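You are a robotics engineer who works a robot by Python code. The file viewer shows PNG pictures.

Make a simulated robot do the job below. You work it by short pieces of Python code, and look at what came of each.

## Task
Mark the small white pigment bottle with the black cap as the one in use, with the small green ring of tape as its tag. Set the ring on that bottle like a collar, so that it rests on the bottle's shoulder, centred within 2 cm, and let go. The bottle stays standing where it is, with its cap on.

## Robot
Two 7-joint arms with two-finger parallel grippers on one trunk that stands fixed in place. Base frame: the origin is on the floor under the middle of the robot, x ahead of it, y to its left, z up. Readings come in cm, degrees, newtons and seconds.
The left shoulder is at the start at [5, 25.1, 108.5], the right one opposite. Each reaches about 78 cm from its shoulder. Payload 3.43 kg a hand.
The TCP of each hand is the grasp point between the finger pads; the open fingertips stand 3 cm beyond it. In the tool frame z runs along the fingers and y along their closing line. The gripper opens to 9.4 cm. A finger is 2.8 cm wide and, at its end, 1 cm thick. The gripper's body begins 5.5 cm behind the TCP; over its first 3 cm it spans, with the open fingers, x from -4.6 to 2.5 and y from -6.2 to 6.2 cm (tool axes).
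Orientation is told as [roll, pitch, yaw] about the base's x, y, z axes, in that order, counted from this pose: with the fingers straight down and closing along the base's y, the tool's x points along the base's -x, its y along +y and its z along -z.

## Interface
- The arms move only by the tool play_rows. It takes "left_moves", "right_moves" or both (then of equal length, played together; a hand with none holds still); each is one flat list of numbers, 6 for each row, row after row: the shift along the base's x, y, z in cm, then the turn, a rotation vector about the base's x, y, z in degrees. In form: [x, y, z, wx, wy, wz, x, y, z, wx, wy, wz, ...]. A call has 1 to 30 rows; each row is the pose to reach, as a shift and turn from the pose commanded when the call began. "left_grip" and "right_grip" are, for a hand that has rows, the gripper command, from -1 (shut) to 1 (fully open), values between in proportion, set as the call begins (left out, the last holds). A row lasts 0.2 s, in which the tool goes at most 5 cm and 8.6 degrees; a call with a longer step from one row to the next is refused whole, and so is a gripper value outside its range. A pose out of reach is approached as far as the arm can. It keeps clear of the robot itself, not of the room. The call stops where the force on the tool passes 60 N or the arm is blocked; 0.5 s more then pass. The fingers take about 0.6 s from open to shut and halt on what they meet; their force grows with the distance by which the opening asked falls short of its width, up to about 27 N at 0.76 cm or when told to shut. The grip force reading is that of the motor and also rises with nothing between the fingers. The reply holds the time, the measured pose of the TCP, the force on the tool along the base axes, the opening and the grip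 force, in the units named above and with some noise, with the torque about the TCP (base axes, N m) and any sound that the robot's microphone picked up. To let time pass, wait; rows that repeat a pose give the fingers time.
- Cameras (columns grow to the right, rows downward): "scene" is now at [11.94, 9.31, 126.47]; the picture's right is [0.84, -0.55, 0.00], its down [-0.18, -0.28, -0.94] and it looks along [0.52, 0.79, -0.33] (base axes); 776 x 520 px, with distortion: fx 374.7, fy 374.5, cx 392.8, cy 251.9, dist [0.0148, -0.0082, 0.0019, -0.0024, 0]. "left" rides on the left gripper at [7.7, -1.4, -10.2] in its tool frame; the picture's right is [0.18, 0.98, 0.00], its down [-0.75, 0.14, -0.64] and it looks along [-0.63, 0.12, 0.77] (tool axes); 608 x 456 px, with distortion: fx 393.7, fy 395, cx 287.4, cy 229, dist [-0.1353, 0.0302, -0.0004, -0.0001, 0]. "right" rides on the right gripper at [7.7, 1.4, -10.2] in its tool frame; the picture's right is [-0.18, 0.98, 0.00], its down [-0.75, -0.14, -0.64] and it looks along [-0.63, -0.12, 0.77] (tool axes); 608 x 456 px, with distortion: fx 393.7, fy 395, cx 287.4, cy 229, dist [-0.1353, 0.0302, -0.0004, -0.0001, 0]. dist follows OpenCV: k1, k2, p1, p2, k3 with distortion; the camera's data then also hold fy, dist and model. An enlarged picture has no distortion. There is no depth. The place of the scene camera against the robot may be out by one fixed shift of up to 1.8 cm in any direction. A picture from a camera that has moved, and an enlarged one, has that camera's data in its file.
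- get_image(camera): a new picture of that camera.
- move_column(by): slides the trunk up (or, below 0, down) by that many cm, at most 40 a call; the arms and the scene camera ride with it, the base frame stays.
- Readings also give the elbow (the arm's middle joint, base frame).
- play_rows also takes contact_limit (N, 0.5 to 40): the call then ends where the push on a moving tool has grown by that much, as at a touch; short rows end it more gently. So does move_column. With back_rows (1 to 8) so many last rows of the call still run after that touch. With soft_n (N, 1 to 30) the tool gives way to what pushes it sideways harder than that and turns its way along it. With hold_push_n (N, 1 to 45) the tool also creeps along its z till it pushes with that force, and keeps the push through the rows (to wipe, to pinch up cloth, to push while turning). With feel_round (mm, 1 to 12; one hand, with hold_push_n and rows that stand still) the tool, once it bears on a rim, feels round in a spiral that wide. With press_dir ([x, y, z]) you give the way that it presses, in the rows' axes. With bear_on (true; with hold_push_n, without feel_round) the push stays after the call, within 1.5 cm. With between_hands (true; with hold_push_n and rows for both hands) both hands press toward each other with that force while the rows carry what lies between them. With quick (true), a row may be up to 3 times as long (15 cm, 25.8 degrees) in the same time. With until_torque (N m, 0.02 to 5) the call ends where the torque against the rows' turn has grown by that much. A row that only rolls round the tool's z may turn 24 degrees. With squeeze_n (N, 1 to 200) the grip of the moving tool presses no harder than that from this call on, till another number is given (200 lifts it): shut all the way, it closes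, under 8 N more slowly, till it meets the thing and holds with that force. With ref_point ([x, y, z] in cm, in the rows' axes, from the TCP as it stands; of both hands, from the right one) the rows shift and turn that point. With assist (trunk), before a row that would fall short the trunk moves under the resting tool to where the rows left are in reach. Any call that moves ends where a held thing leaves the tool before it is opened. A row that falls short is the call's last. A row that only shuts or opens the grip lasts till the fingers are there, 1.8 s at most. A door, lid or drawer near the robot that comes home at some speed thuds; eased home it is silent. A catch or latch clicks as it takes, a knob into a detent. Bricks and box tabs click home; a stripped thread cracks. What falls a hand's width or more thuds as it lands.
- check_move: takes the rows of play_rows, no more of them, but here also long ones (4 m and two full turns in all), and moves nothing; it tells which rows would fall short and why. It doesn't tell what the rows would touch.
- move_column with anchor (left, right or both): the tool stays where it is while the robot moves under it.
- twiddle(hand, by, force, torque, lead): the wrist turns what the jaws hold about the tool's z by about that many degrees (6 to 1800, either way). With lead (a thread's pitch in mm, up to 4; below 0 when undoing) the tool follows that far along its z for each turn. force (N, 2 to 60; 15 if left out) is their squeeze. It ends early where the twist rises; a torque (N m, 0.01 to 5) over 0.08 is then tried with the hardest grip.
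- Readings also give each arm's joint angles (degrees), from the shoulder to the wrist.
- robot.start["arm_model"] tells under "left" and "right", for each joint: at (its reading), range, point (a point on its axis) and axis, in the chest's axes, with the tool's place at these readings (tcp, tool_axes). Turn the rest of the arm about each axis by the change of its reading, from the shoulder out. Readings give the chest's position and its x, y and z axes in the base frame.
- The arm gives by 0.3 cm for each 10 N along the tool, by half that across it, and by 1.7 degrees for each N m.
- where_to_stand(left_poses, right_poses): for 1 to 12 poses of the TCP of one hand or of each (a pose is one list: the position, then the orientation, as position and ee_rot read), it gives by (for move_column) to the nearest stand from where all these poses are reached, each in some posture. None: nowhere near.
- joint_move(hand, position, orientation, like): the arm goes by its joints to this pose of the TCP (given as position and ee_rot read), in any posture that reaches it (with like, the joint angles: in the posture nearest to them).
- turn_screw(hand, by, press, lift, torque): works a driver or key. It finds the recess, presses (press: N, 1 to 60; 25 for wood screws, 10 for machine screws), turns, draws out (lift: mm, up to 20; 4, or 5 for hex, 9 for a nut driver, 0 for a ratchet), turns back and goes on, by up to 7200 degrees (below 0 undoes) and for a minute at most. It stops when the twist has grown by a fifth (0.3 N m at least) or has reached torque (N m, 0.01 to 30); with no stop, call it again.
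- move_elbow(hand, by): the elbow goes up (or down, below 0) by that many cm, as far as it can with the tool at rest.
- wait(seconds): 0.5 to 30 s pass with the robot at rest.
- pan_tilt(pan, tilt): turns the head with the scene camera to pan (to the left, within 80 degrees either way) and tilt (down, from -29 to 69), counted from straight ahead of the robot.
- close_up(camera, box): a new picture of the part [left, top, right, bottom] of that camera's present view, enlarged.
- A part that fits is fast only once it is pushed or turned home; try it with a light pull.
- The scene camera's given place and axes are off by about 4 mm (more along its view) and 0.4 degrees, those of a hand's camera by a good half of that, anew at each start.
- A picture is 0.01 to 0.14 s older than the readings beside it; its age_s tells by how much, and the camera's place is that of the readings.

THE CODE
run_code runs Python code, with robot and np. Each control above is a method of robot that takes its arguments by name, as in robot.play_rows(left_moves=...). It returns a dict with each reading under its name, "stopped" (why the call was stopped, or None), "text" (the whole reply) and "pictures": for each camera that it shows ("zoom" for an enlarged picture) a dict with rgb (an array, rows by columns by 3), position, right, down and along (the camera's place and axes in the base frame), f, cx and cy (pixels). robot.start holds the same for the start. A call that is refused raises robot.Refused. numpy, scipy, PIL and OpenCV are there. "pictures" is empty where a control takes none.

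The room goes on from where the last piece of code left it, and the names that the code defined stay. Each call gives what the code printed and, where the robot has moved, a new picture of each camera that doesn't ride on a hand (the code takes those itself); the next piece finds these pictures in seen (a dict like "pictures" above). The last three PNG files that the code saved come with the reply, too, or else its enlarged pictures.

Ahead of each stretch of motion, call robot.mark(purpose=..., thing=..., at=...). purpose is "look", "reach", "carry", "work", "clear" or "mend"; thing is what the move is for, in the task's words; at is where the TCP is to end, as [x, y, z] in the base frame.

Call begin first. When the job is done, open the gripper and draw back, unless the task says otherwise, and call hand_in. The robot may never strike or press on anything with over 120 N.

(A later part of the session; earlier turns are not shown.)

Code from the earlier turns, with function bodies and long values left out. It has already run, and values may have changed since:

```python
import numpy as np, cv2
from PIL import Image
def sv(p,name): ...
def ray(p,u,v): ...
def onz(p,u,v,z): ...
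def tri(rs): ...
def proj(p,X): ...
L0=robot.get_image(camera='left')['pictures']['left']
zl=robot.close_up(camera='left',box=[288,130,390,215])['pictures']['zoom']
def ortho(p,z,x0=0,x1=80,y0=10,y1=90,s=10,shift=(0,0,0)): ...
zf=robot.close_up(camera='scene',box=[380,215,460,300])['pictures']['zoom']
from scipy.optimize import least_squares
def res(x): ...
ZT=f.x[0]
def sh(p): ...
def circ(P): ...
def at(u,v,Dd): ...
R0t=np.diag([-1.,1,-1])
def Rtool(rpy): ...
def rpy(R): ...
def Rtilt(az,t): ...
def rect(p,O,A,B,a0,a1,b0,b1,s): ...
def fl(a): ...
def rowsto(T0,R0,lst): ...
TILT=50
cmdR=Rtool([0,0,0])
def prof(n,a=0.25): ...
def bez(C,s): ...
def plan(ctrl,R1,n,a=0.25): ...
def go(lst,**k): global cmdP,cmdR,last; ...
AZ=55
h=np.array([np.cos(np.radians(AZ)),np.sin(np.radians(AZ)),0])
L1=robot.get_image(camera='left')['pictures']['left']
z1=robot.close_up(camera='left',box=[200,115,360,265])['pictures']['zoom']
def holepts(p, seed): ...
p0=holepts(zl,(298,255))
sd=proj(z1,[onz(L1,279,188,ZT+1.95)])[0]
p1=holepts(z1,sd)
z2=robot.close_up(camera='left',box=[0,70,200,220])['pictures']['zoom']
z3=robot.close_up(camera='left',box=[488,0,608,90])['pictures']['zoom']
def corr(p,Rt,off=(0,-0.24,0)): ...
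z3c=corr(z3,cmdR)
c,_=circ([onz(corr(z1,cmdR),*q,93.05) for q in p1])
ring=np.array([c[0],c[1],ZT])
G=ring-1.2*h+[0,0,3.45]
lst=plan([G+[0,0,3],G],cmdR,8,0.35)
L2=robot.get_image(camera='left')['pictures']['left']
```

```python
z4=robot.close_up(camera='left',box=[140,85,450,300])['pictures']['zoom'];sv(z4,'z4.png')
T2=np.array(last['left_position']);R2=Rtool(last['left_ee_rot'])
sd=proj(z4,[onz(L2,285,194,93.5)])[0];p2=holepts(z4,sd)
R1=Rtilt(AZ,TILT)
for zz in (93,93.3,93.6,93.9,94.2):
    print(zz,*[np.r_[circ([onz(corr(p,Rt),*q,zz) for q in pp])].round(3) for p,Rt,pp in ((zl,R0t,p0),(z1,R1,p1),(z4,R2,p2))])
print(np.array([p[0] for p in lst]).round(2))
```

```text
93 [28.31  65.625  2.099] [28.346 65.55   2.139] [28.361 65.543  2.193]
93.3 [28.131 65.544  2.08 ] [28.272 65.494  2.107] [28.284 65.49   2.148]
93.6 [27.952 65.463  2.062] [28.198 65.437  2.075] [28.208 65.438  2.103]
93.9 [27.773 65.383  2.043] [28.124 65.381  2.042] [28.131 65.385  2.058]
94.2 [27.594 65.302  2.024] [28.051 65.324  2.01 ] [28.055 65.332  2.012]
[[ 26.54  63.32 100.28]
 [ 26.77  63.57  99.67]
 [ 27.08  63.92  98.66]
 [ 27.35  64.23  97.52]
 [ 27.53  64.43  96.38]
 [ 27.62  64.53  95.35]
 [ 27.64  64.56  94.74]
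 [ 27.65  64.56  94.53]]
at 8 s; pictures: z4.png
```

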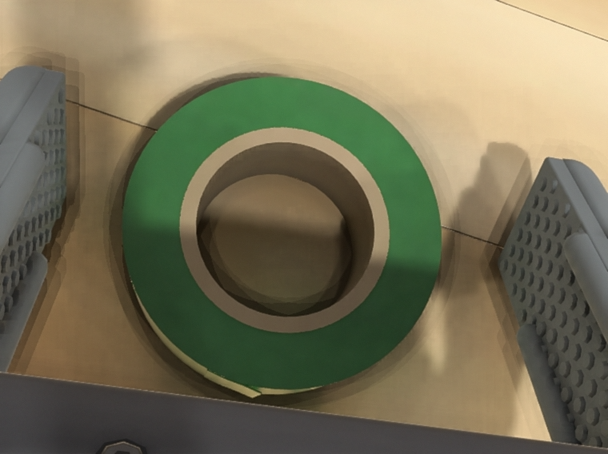

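```python
ZT=92.05
cmdP=np.array([27.64,64.53,95.0]);cmdR=Rtilt(AZ,TILT)
P=cmdP+[-0.05,0,0.35]
robot.mark(purpose='reach',thing='small green ring of tape',at=fl(P))
r=go([(P,cmdR)]*5,left_grip=-1,squeeze_n=18)
L3=robot.get_image(camera='left')['pictures']['left'];sv(L3,'L3.png')
z5=robot.close_up(camera='left',box=[140,85,450,300])['pictures']['zoom'];sv(z5,'z5.png')
```

```text
time_s: 10.2
left_position: [27.59, 64.48, 95.31]
left_ee_rot: [0.1, 49.9, -125.1]
left_contact_force: [-0.3, 0.2, 0.9]
left_mean force: [-0.04, 0.02, 0.02]
left_wrist_torque: [0.0, 0.0, -0.01]
left_width: 6.13
left_grasp_force: 15.8
left_joint angles: [119.0, 6.9, 106.5, 124.1, 135.3, 54.2, -103.5]
left_elbow: [30.87, 30.73, 122.0]
left joints allow a turn about the tool's z of: [130.0, -340.0]
trunk travel left (down, up): [-30.0, 13.2]
chest position: [-0.01, -0.08, 108.47]
chest axes: [[1.0, 0.0, 0.0], [0.0, 1.0, 0.0], [0.0, 0.0, 1.0]]
head pan, tilt: [56.8, 19.5]
cmd [27.59 64.53 95.35] [   0.   50. -125.]
at 10 s; pictures: scene, L3.png, z5.png
```

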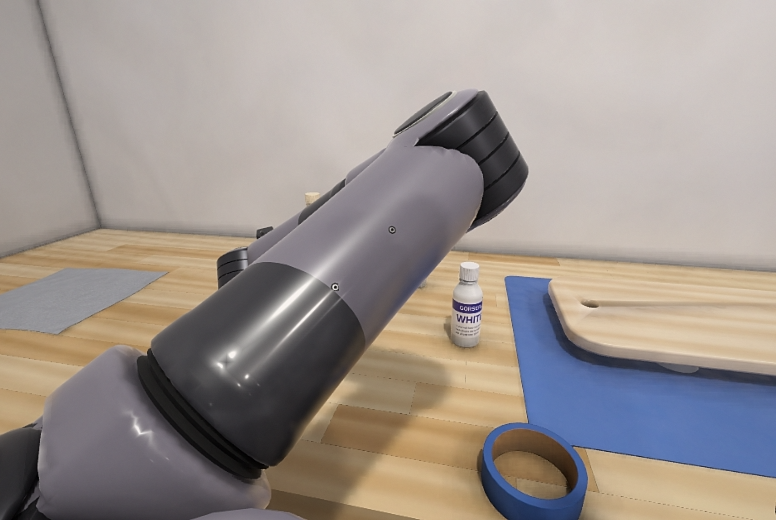

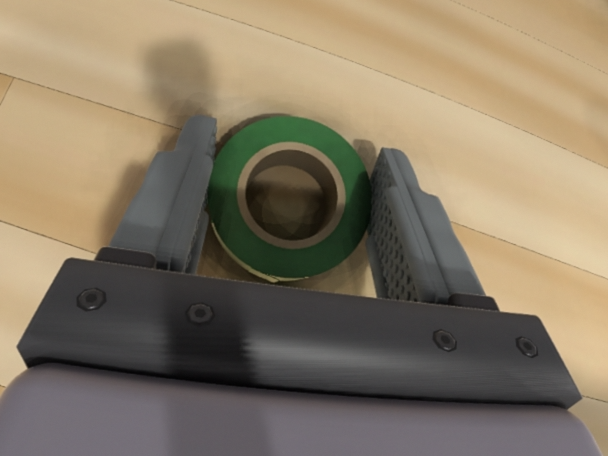

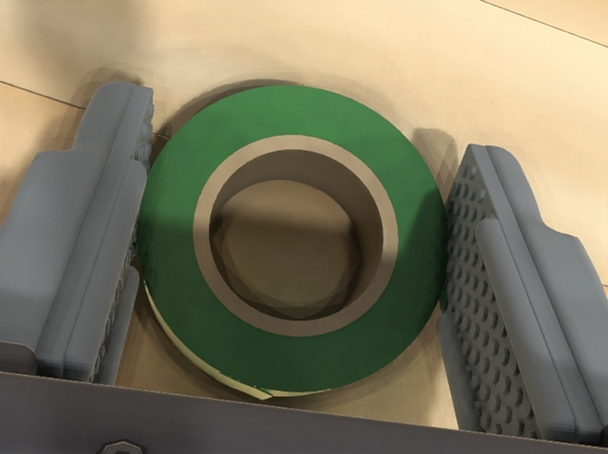

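```python
T3=np.array(last['left_position']);R3=Rtool(last['left_ee_rot'])
p3=holepts(z5,(296,235))
for zz in (93.9,94.05):
    c,r_=circ([onz(corr(z5,R3),*q,zz) for q in p3]);print(c,r_,R3.T@(np.r_[c,zz]-T3))
    print(' OD',2*circ([onz(corr(z5,R3),*q,zz) for q in [(295,85),(447,240),(141,230),(290,391),(400,126),(186,128),(400,350)]])[1])
f=least_squares(lambda s:res(np.r_[ZT,s])[:8]+list(s*.1),[0,0,0]);print(f.x)
SH=f.x;q=sh(zf);fr=onz(q,362,451,ZT);o=q['position'];d=fr-o;d[2]=0;D=np.linalg.norm(d);d/=D;Db=D+2.2
print('scene bottle',at(367,76,Db))
print('hand bottle',circ([onz(z3c,*q_,ZT+.3) for q_ in [(306,125),(312,160),(333,197),(385,241),(440,255),(475,249)]]))
AZ2=42;h2=np.array([np.cos(np.radians(AZ2)),np.sin(np.radians(AZ2)),0])
W=np.array([48.8,65.3,111.0])
lst=plan([cmdP+[0,0,11],np.array([36,64.5,111]),W],Rtilt(AZ2,TILT),16,0.3)
print(robot.check_move(left_moves=rowsto(cmdP,cmdR,lst+[([54.5,67,110.5],Rtilt(AZ2,TILT)),([54.5,67,104],Rtilt(AZ2,TILT))]))['text'])
robot.mark(purpose='carry',thing='small green ring of tape',at=[54.2,66.8,104.2])
go(lst)
L4=robot.get_image(camera='left')['pictures']['left'];sv(L4,'L4.png')
```

```text
[28.14324425 65.40477295] 2.0572888183050555 [-0.38628594 -0.08213248  1.73015076]
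 OD 6.117535279252976
[28.10378741 65.38093905] 2.0351670052987174 [-0.29872175 -0.10048449  1.60122979]
 OD 6.051754057723919
[-1.55746145 -0.89996095  0.1921774 ]
scene bottle [ 56.26321597  69.25839326 105.21574281]
hand bottle (array([54.61784556, 67.17726056]), np.float64(2.088118771061424))
every row is in reach
time_s: 13.8
left_position: [48.73, 65.25, 111.04]
left_ee_rot: [-0.2, 49.9, -137.9]
left_contact_force: [0.3, 0.4, -0.7]
left_wrist_torque: [-0.01, -0.02, -0.01]
left_width: 6.13
left_grasp_force: 16.9
left_joint angles: [122.4, 1.1, 100.0, 80.7, 92.9, 48.1, -51.1]
left_elbow: [30.4, 27.54, 123.94]
left joints allow a turn about the tool's z of: [120.0, -220.0]
trunk travel left (down, up): [-30.0, 13.2]
chest position: [-0.01, -0.08, 108.49]
chest axes: [[1.0, 0.0, 0.0], [0.0, 1.0, 0.0], [0.0, 0.0, 1.0]]
head pan, tilt: [56.8, 19.5]
cmd [ 48.8  65.3 111. ] [   0.   50. -138.]
at 14 s; pictures: scene, L4.png
```

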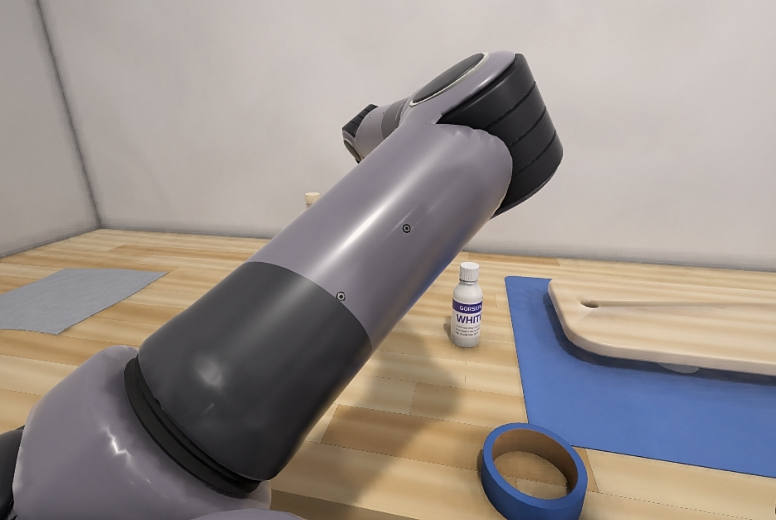

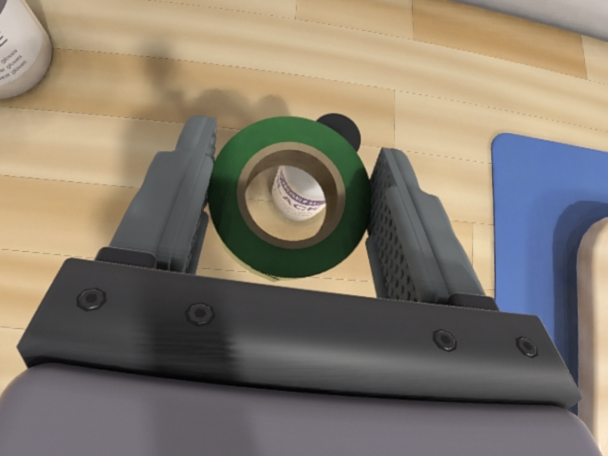

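```python
T4=np.array(last['left_position']);R4=Rtool(last['left_ee_rot'])
z6=robot.close_up(camera='left',box=[230,100,390,250])['pictures']['zoom'];sv(z6,'z6.png')
z7=robot.close_up(camera='left',box=[295,100,385,168])['pictures']['zoom'];sv(z7,'z7.png')
```

```text
at 14 s; pictures: z6.png, z7.png
```

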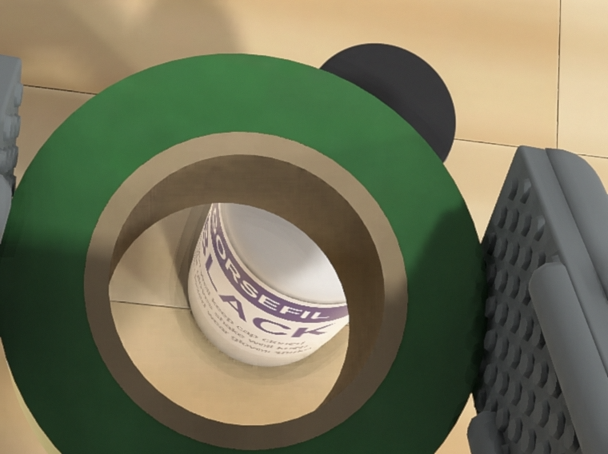

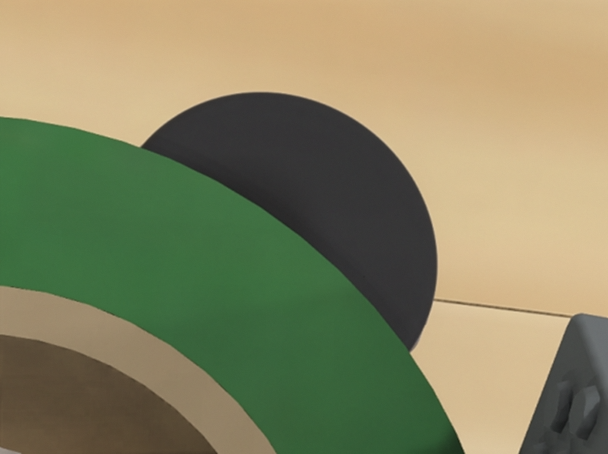

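```python
def edge(p,seed,angs,r0,r1,fn):
    im=cv2.GaussianBlur(fn(p['rgb'].astype('f4')),(0,0),1.0);pts=[]
    for a in np.radians(angs):
        r=np.arange(r0,r1,.25);u=seed[0]+r*np.cos(a);v=seed[1]+r*np.sin(a)
        val=cv2.remap(im,u[None].astype('f4'),v[None].astype('f4'),cv2.INTER_LINEAR)[0]
        k=np.argmax(np.abs(val[8:]-val[:-8]))+4;pts.append((u[k],v[k]))
    return pts
pc=edge(z7,(265,262),np.arange(-130,25,5),150,200,lambda x:x[...,0])
q7=corr(z7,R4);q6=corr(z6,R4)
for zz in (104,104.4,104.8,105.2): print(zz,circ([onz(q7,*q,zz) for q in pc]))
foot=[(189,300),(196,324),(215,347),(245,362),(272,365),(300,359)]
print('foot',circ([onz(q6,*q,ZT+.3) for q in foot]))
dz=T4[2]-T3[2]
top=[(109,290),(248,154),(383,290),(248,425),(152,193),(343,193),(343,388),(152,388)]
print('hole top',circ([onz(q6,*q,93.9+dz) for q in top]))
botm=[(112,280),(140,236),(180,210),(220,203),(280,218),(325,255),(347,305),(345,360),(320,405)]
for hh in (1.7,1.9,2.1): print('hole bottom',hh,circ([onz(q6,*q,93.9+dz-hh) for q in botm]))
print(T4)
```

```text
104 (array([55.20566996, 67.3488157 ]), np.float64(1.405585490699023))
104.4 (array([55.00778947, 67.29068236]), np.float64(1.3767241651250812))
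104.8 (array([54.80990898, 67.23254902]), np.float64(1.3478628395458248))
105.2 (array([54.61202849, 67.17441568]), np.float64(1.3190015139757296))
foot (array([54.91929577, 67.28464167]), np.float64(2.1599448684302436))
hole top (array([49.59288105, 65.89075994]), np.float64(1.7156794492272411))
hole bottom 1.7 (array([49.54308372, 65.8695703 ]), np.float64(1.6968401626411993))
hole bottom 1.9 (array([49.59420041, 65.88695782]), np.float64(1.7186637160903329))
hole bottom 2.1 (array([49.6453171 , 65.90434535]), np.float64(1.7404872695405893))
[ 48.73  65.25 111.04]
at 14 s; pictures: none, as the robot has not moved
```

```python
B=np.array([54.91,67.27]);H=np.array([49.59,65.89])
P=np.r_[cmdP[:2]+B-H,108.9]
lst=plan([np.r_[P[:2],110.8],P],cmdR,7,0.4)
robot.mark(purpose='carry',thing='small green ring of tape',at=[P[0],P[1],104.2])
go(lst)
T5=np.array(last['left_position']);R5=Rtool(last['left_ee_rot'])
z8=robot.close_up(camera='left',box=[220,125,365,265])['pictures']['zoom'];sv(z8,'z8.png')
```

```text
time_s: 15.4
left_position: [54.19, 66.6, 108.86]
left_ee_rot: [-0.1, 50.0, -137.9]
left_contact_force: [0.9, -0.6, -0.1]
left_wrist_torque: [0.02, 0.01, -0.03]
left_width: 6.13
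left_grasp_force: 16.0
left_joint angles: [115.3, 6.7, 100.5, 65.4, 90.9, 46.2, -39.5]
left_elbow: [31.61, 30.31, 120.56]
left joints allow a turn about the tool's z of: [130.0, -210.0]
trunk travel left (down, up): [-30.0, 13.2]
chest position: [0.0, -0.08, 108.49]
chest axes: [[1.0, 0.0, -0.0001], [0.0, 1.0, 0.0], [0.0001, 0.0, 1.0]]
head pan, tilt: [56.8, 19.5]
cmd [ 54.12  66.68 108.9 ] [   0.   50. -138.]
at 15 s; pictures: scene, z8.png
```

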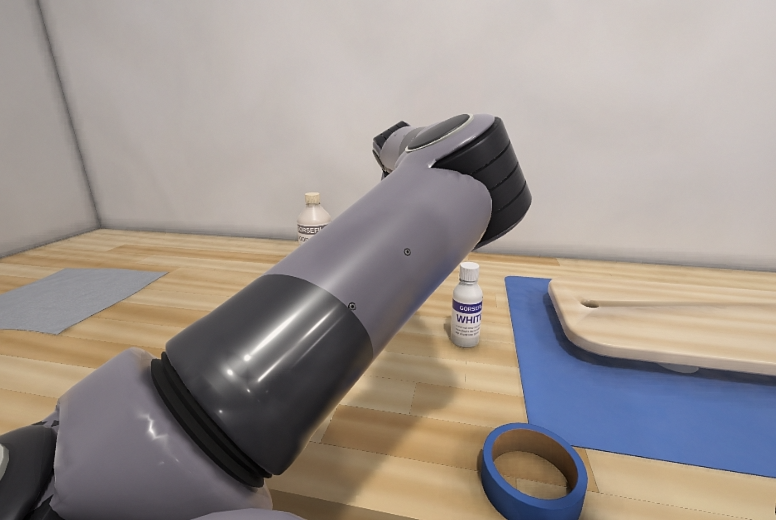

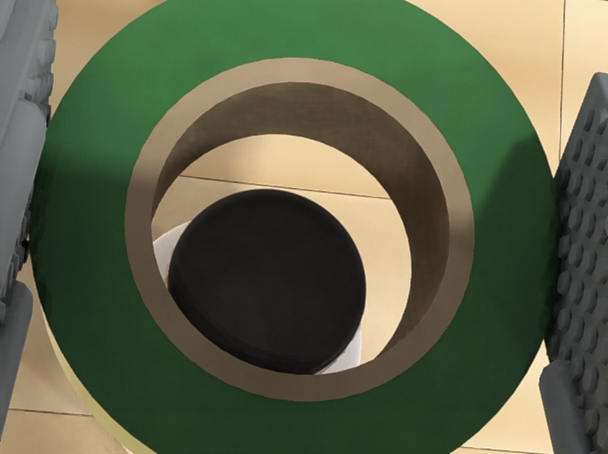

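```python
q8=corr(z8,R5)
pc2=edge(z8,(267,285),np.arange(-140,20,5),80,112,lambda x:x[...,0])
pb=edge(z8,(280,266),np.arange(-130,40,5),120,145,lambda x:x[...,0])
zb_=T5[2]-3.31
print('hole bottom',zb_,circ([onz(q8,*q,zb_) for q in pb]))
for zz in (104,104.4,104.6,104.8,105.2): print(zz,circ([onz(q8,*q,zz) for q in pc2]),circ([onz(q7,*q,zz) for q in pc]))
```

```text
hole bottom 105.55 (array([54.96173085, 67.41344216]), np.float64(1.7349774502344515))
104 (array([55.00658001, 67.41455173]), np.float64(1.4108874022401863)) (array([55.20566996, 67.3488157 ]), np.float64(1.405585490699023))
104.4 (array([54.91289461, 67.38269253]), np.float64(1.3784723400245487)) (array([55.00778947, 67.29068236]), np.float64(1.3767241651250812))
104.6 (array([54.86605191, 67.36676293]), np.float64(1.3622648089127531)) (array([54.90884923, 67.26161569]), np.float64(1.3622935023330507))
104.8 (array([54.81920921, 67.35083334]), np.float64(1.3460572778083135)) (array([54.80990898, 67.23254902]), np.float64(1.3478628395458248))
105.2 (array([54.7255238 , 67.31897414]), np.float64(1.313642215594552)) (array([54.61202849, 67.17441568]), np.float64(1.3190015139757296))
at 15 s; pictures: none, as the robot has not moved
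```

```python
xy=cmdP[:2]+[-0.10,-0.07]
zsq=[108.65,108.3,107.9,107.45,106.95,106.45,105.95,105.5,105.15,104.9]+list(np.arange(104.75,103.6,-0.1))
lst=[(np.r_[xy,z],cmdR) for z in zsq]
robot.mark(purpose='carry',thing='small green ring of tape',at=[xy[0],xy[1],104.3])
r=go(lst,contact_limit=2.5)
T6=np.array(last['left_position']);R6=Rtool(last['left_ee_rot'])
z9=robot.close_up(camera='left',box=[180,90,410,290])['pictures']['zoom'];sv(z9,'z9.png')
```

```text
time_s: 19.6
left_position: [54.12, 66.5, 104.3]
left_ee_rot: [-0.2, 50.0, -137.9]
left_contact_force: [0.1, -0.6, 0.8]
left_wrist_torque: [0.04, -0.03, -0.04]
left_width: 6.13
left_grasp_force: 16.1
left_joint angles: [113.5, 6.5, 106.0, 69.4, 95.2, 40.8, -46.0]
left_elbow: [31.99, 30.49, 119.25]
left joints allow a turn about the tool's z of: [130.0, -210.0]
trunk travel left (down, up): [-29.8, 13.4]
chest position: [0.07, 0.08, 108.21]
chest axes: [[1.0, 0.0, 0.0], [0.0, 1.0, 0.0], [0.0, 0.0, 1.0]]
head pan, tilt: [56.8, 19.5]
stopped in row 18 (left hand): the force on the tool changed by as much as was asked; the commanded pose now lies on the row's line, as far along as the tool got
cmd [ 54.12  66.68 108.9 ] [   0.   50. -138.]
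at 20 s; pictures: scene, z9.png
```

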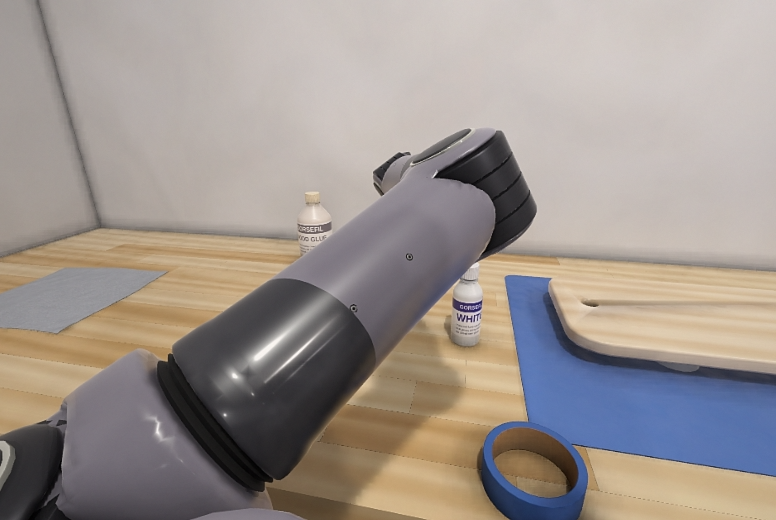

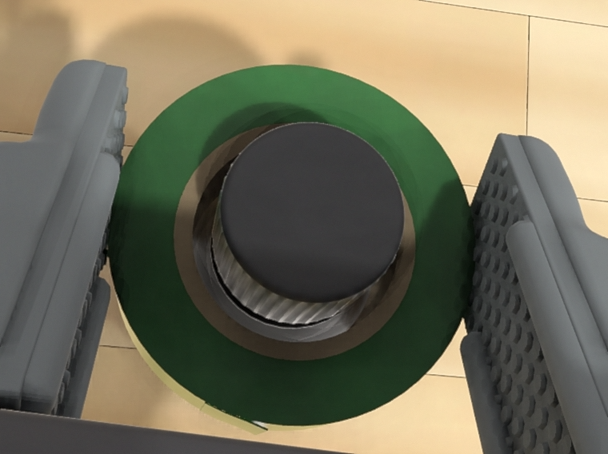

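```python
print('cap',circ([onz(corr(z9,R6),*q,104.7) for q in [(312,123),(404,213),(314,302),(221,210),(378,149),(247,147),(379,277),(248,275)]]))
cmdP=np.r_[xy,104.28]
E=cmdP-13*h2+[0,0,11]
lst=[(cmdP.copy(),cmdR)]*4+plan([cmdP-3*h2+[0,0,4],E],cmdR,10,0.35)
robot.mark(purpose='clear',thing='small green ring of tape',at=fl(E))
r=go(lst,left_grip=1)
T7=np.array(last['left_position']);R7=Rtool(last['left_ee_rot'])
L7=robot.get_image(camera='left')['pictures']['left'];sv(L7,'L7.png')
u,v=proj(L7,[[54.9,67.3,100]])[0];print(u,v)
z10=robot.close_up(camera='left',box=[int(u-80),max(0,int(v-70)),int(u+80),int(v+80)])['pictures']['zoom'];sv(z10,'z10.png')
```

```text
cap (array([54.93407715, 67.44133612]), np.float64(1.3620723195894882))
time_s: 23.2
left_position: [44.38, 58.02, 115.32]
left_ee_rot: [-0.2, 50.0, -138.0]
left_contact_force: [-0.1, 0.1, -0.2]
left_wrist_torque: [0.01, -0.02, -0.01]
left_width: 9.4
left_grasp_force: 0.3
left_joint angles: [130.1, -13.8, 97.0, 97.8, 88.6, 52.1, -52.7]
left_elbow: [27.77, 20.13, 126.97]
left joints allow a turn about the tool's z of: [120.0, -220.0]
trunk travel left (down, up): [-29.8, 13.4]
chest position: [0.07, 0.08, 108.21]
chest axes: [[1.0, 0.0, 0.0], [0.0, 1.0, 0.0], [0.0, 0.0, 1.0]]
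head pan, tilt: [56.8, 19.5]
cmd [ 44.36  57.91 115.28] [   0.   50. -138.]
282.6851185000575 79.40329472154903
at 23 s; pictures: scene, L7.png, z10.png
```

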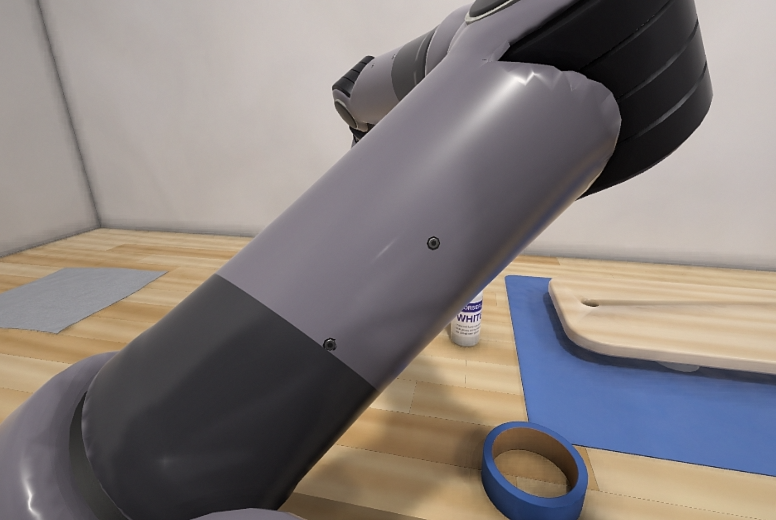

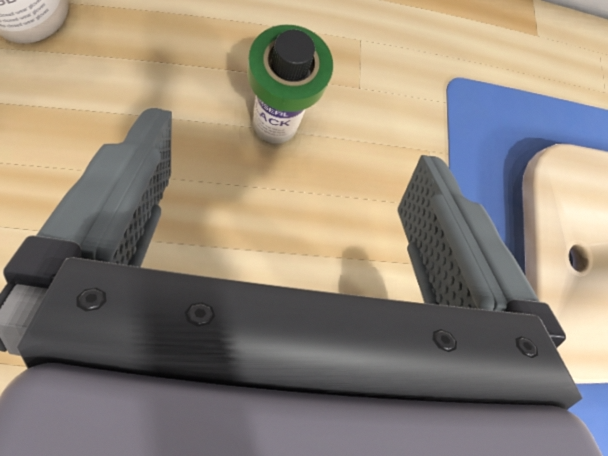

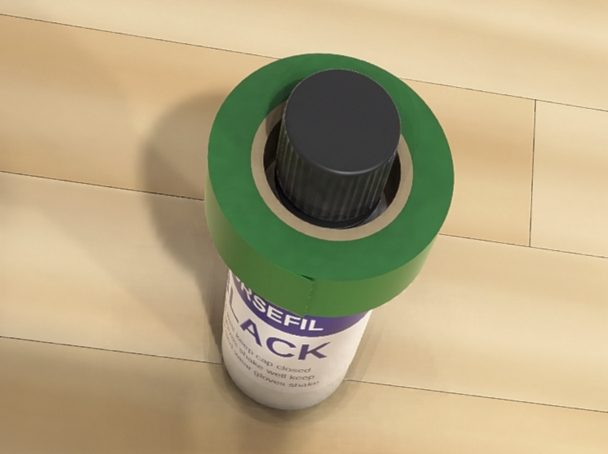

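```python
q=corr(z10,R7)
print('cap',circ([onz(q,*p,104.7) for p in [(342,69),(400,122),(343,172),(285,118)]]))
print('ring',circ([onz(q,*p,102.9) for p in [(325,53),(454,172),(335,280),(208,160)]]))
print('foot',circ([onz(q,*p,ZT+.3) for p in [(222,355),(240,391),(285,409),(325,400),(345,378)]]))
```

```text
cap (array([54.80625068, 67.17923125]), np.float64(1.3349517151958927))
ring (array([54.86514915, 67.18433116]), np.float64(3.076462502446071))
foot (array([54.90193726, 67.19944748]), np.float64(2.231069193049357))
at 23 s; pictures: none, as the robot has not moved
```

Request:
hand_in()

```text
Handed in.
```

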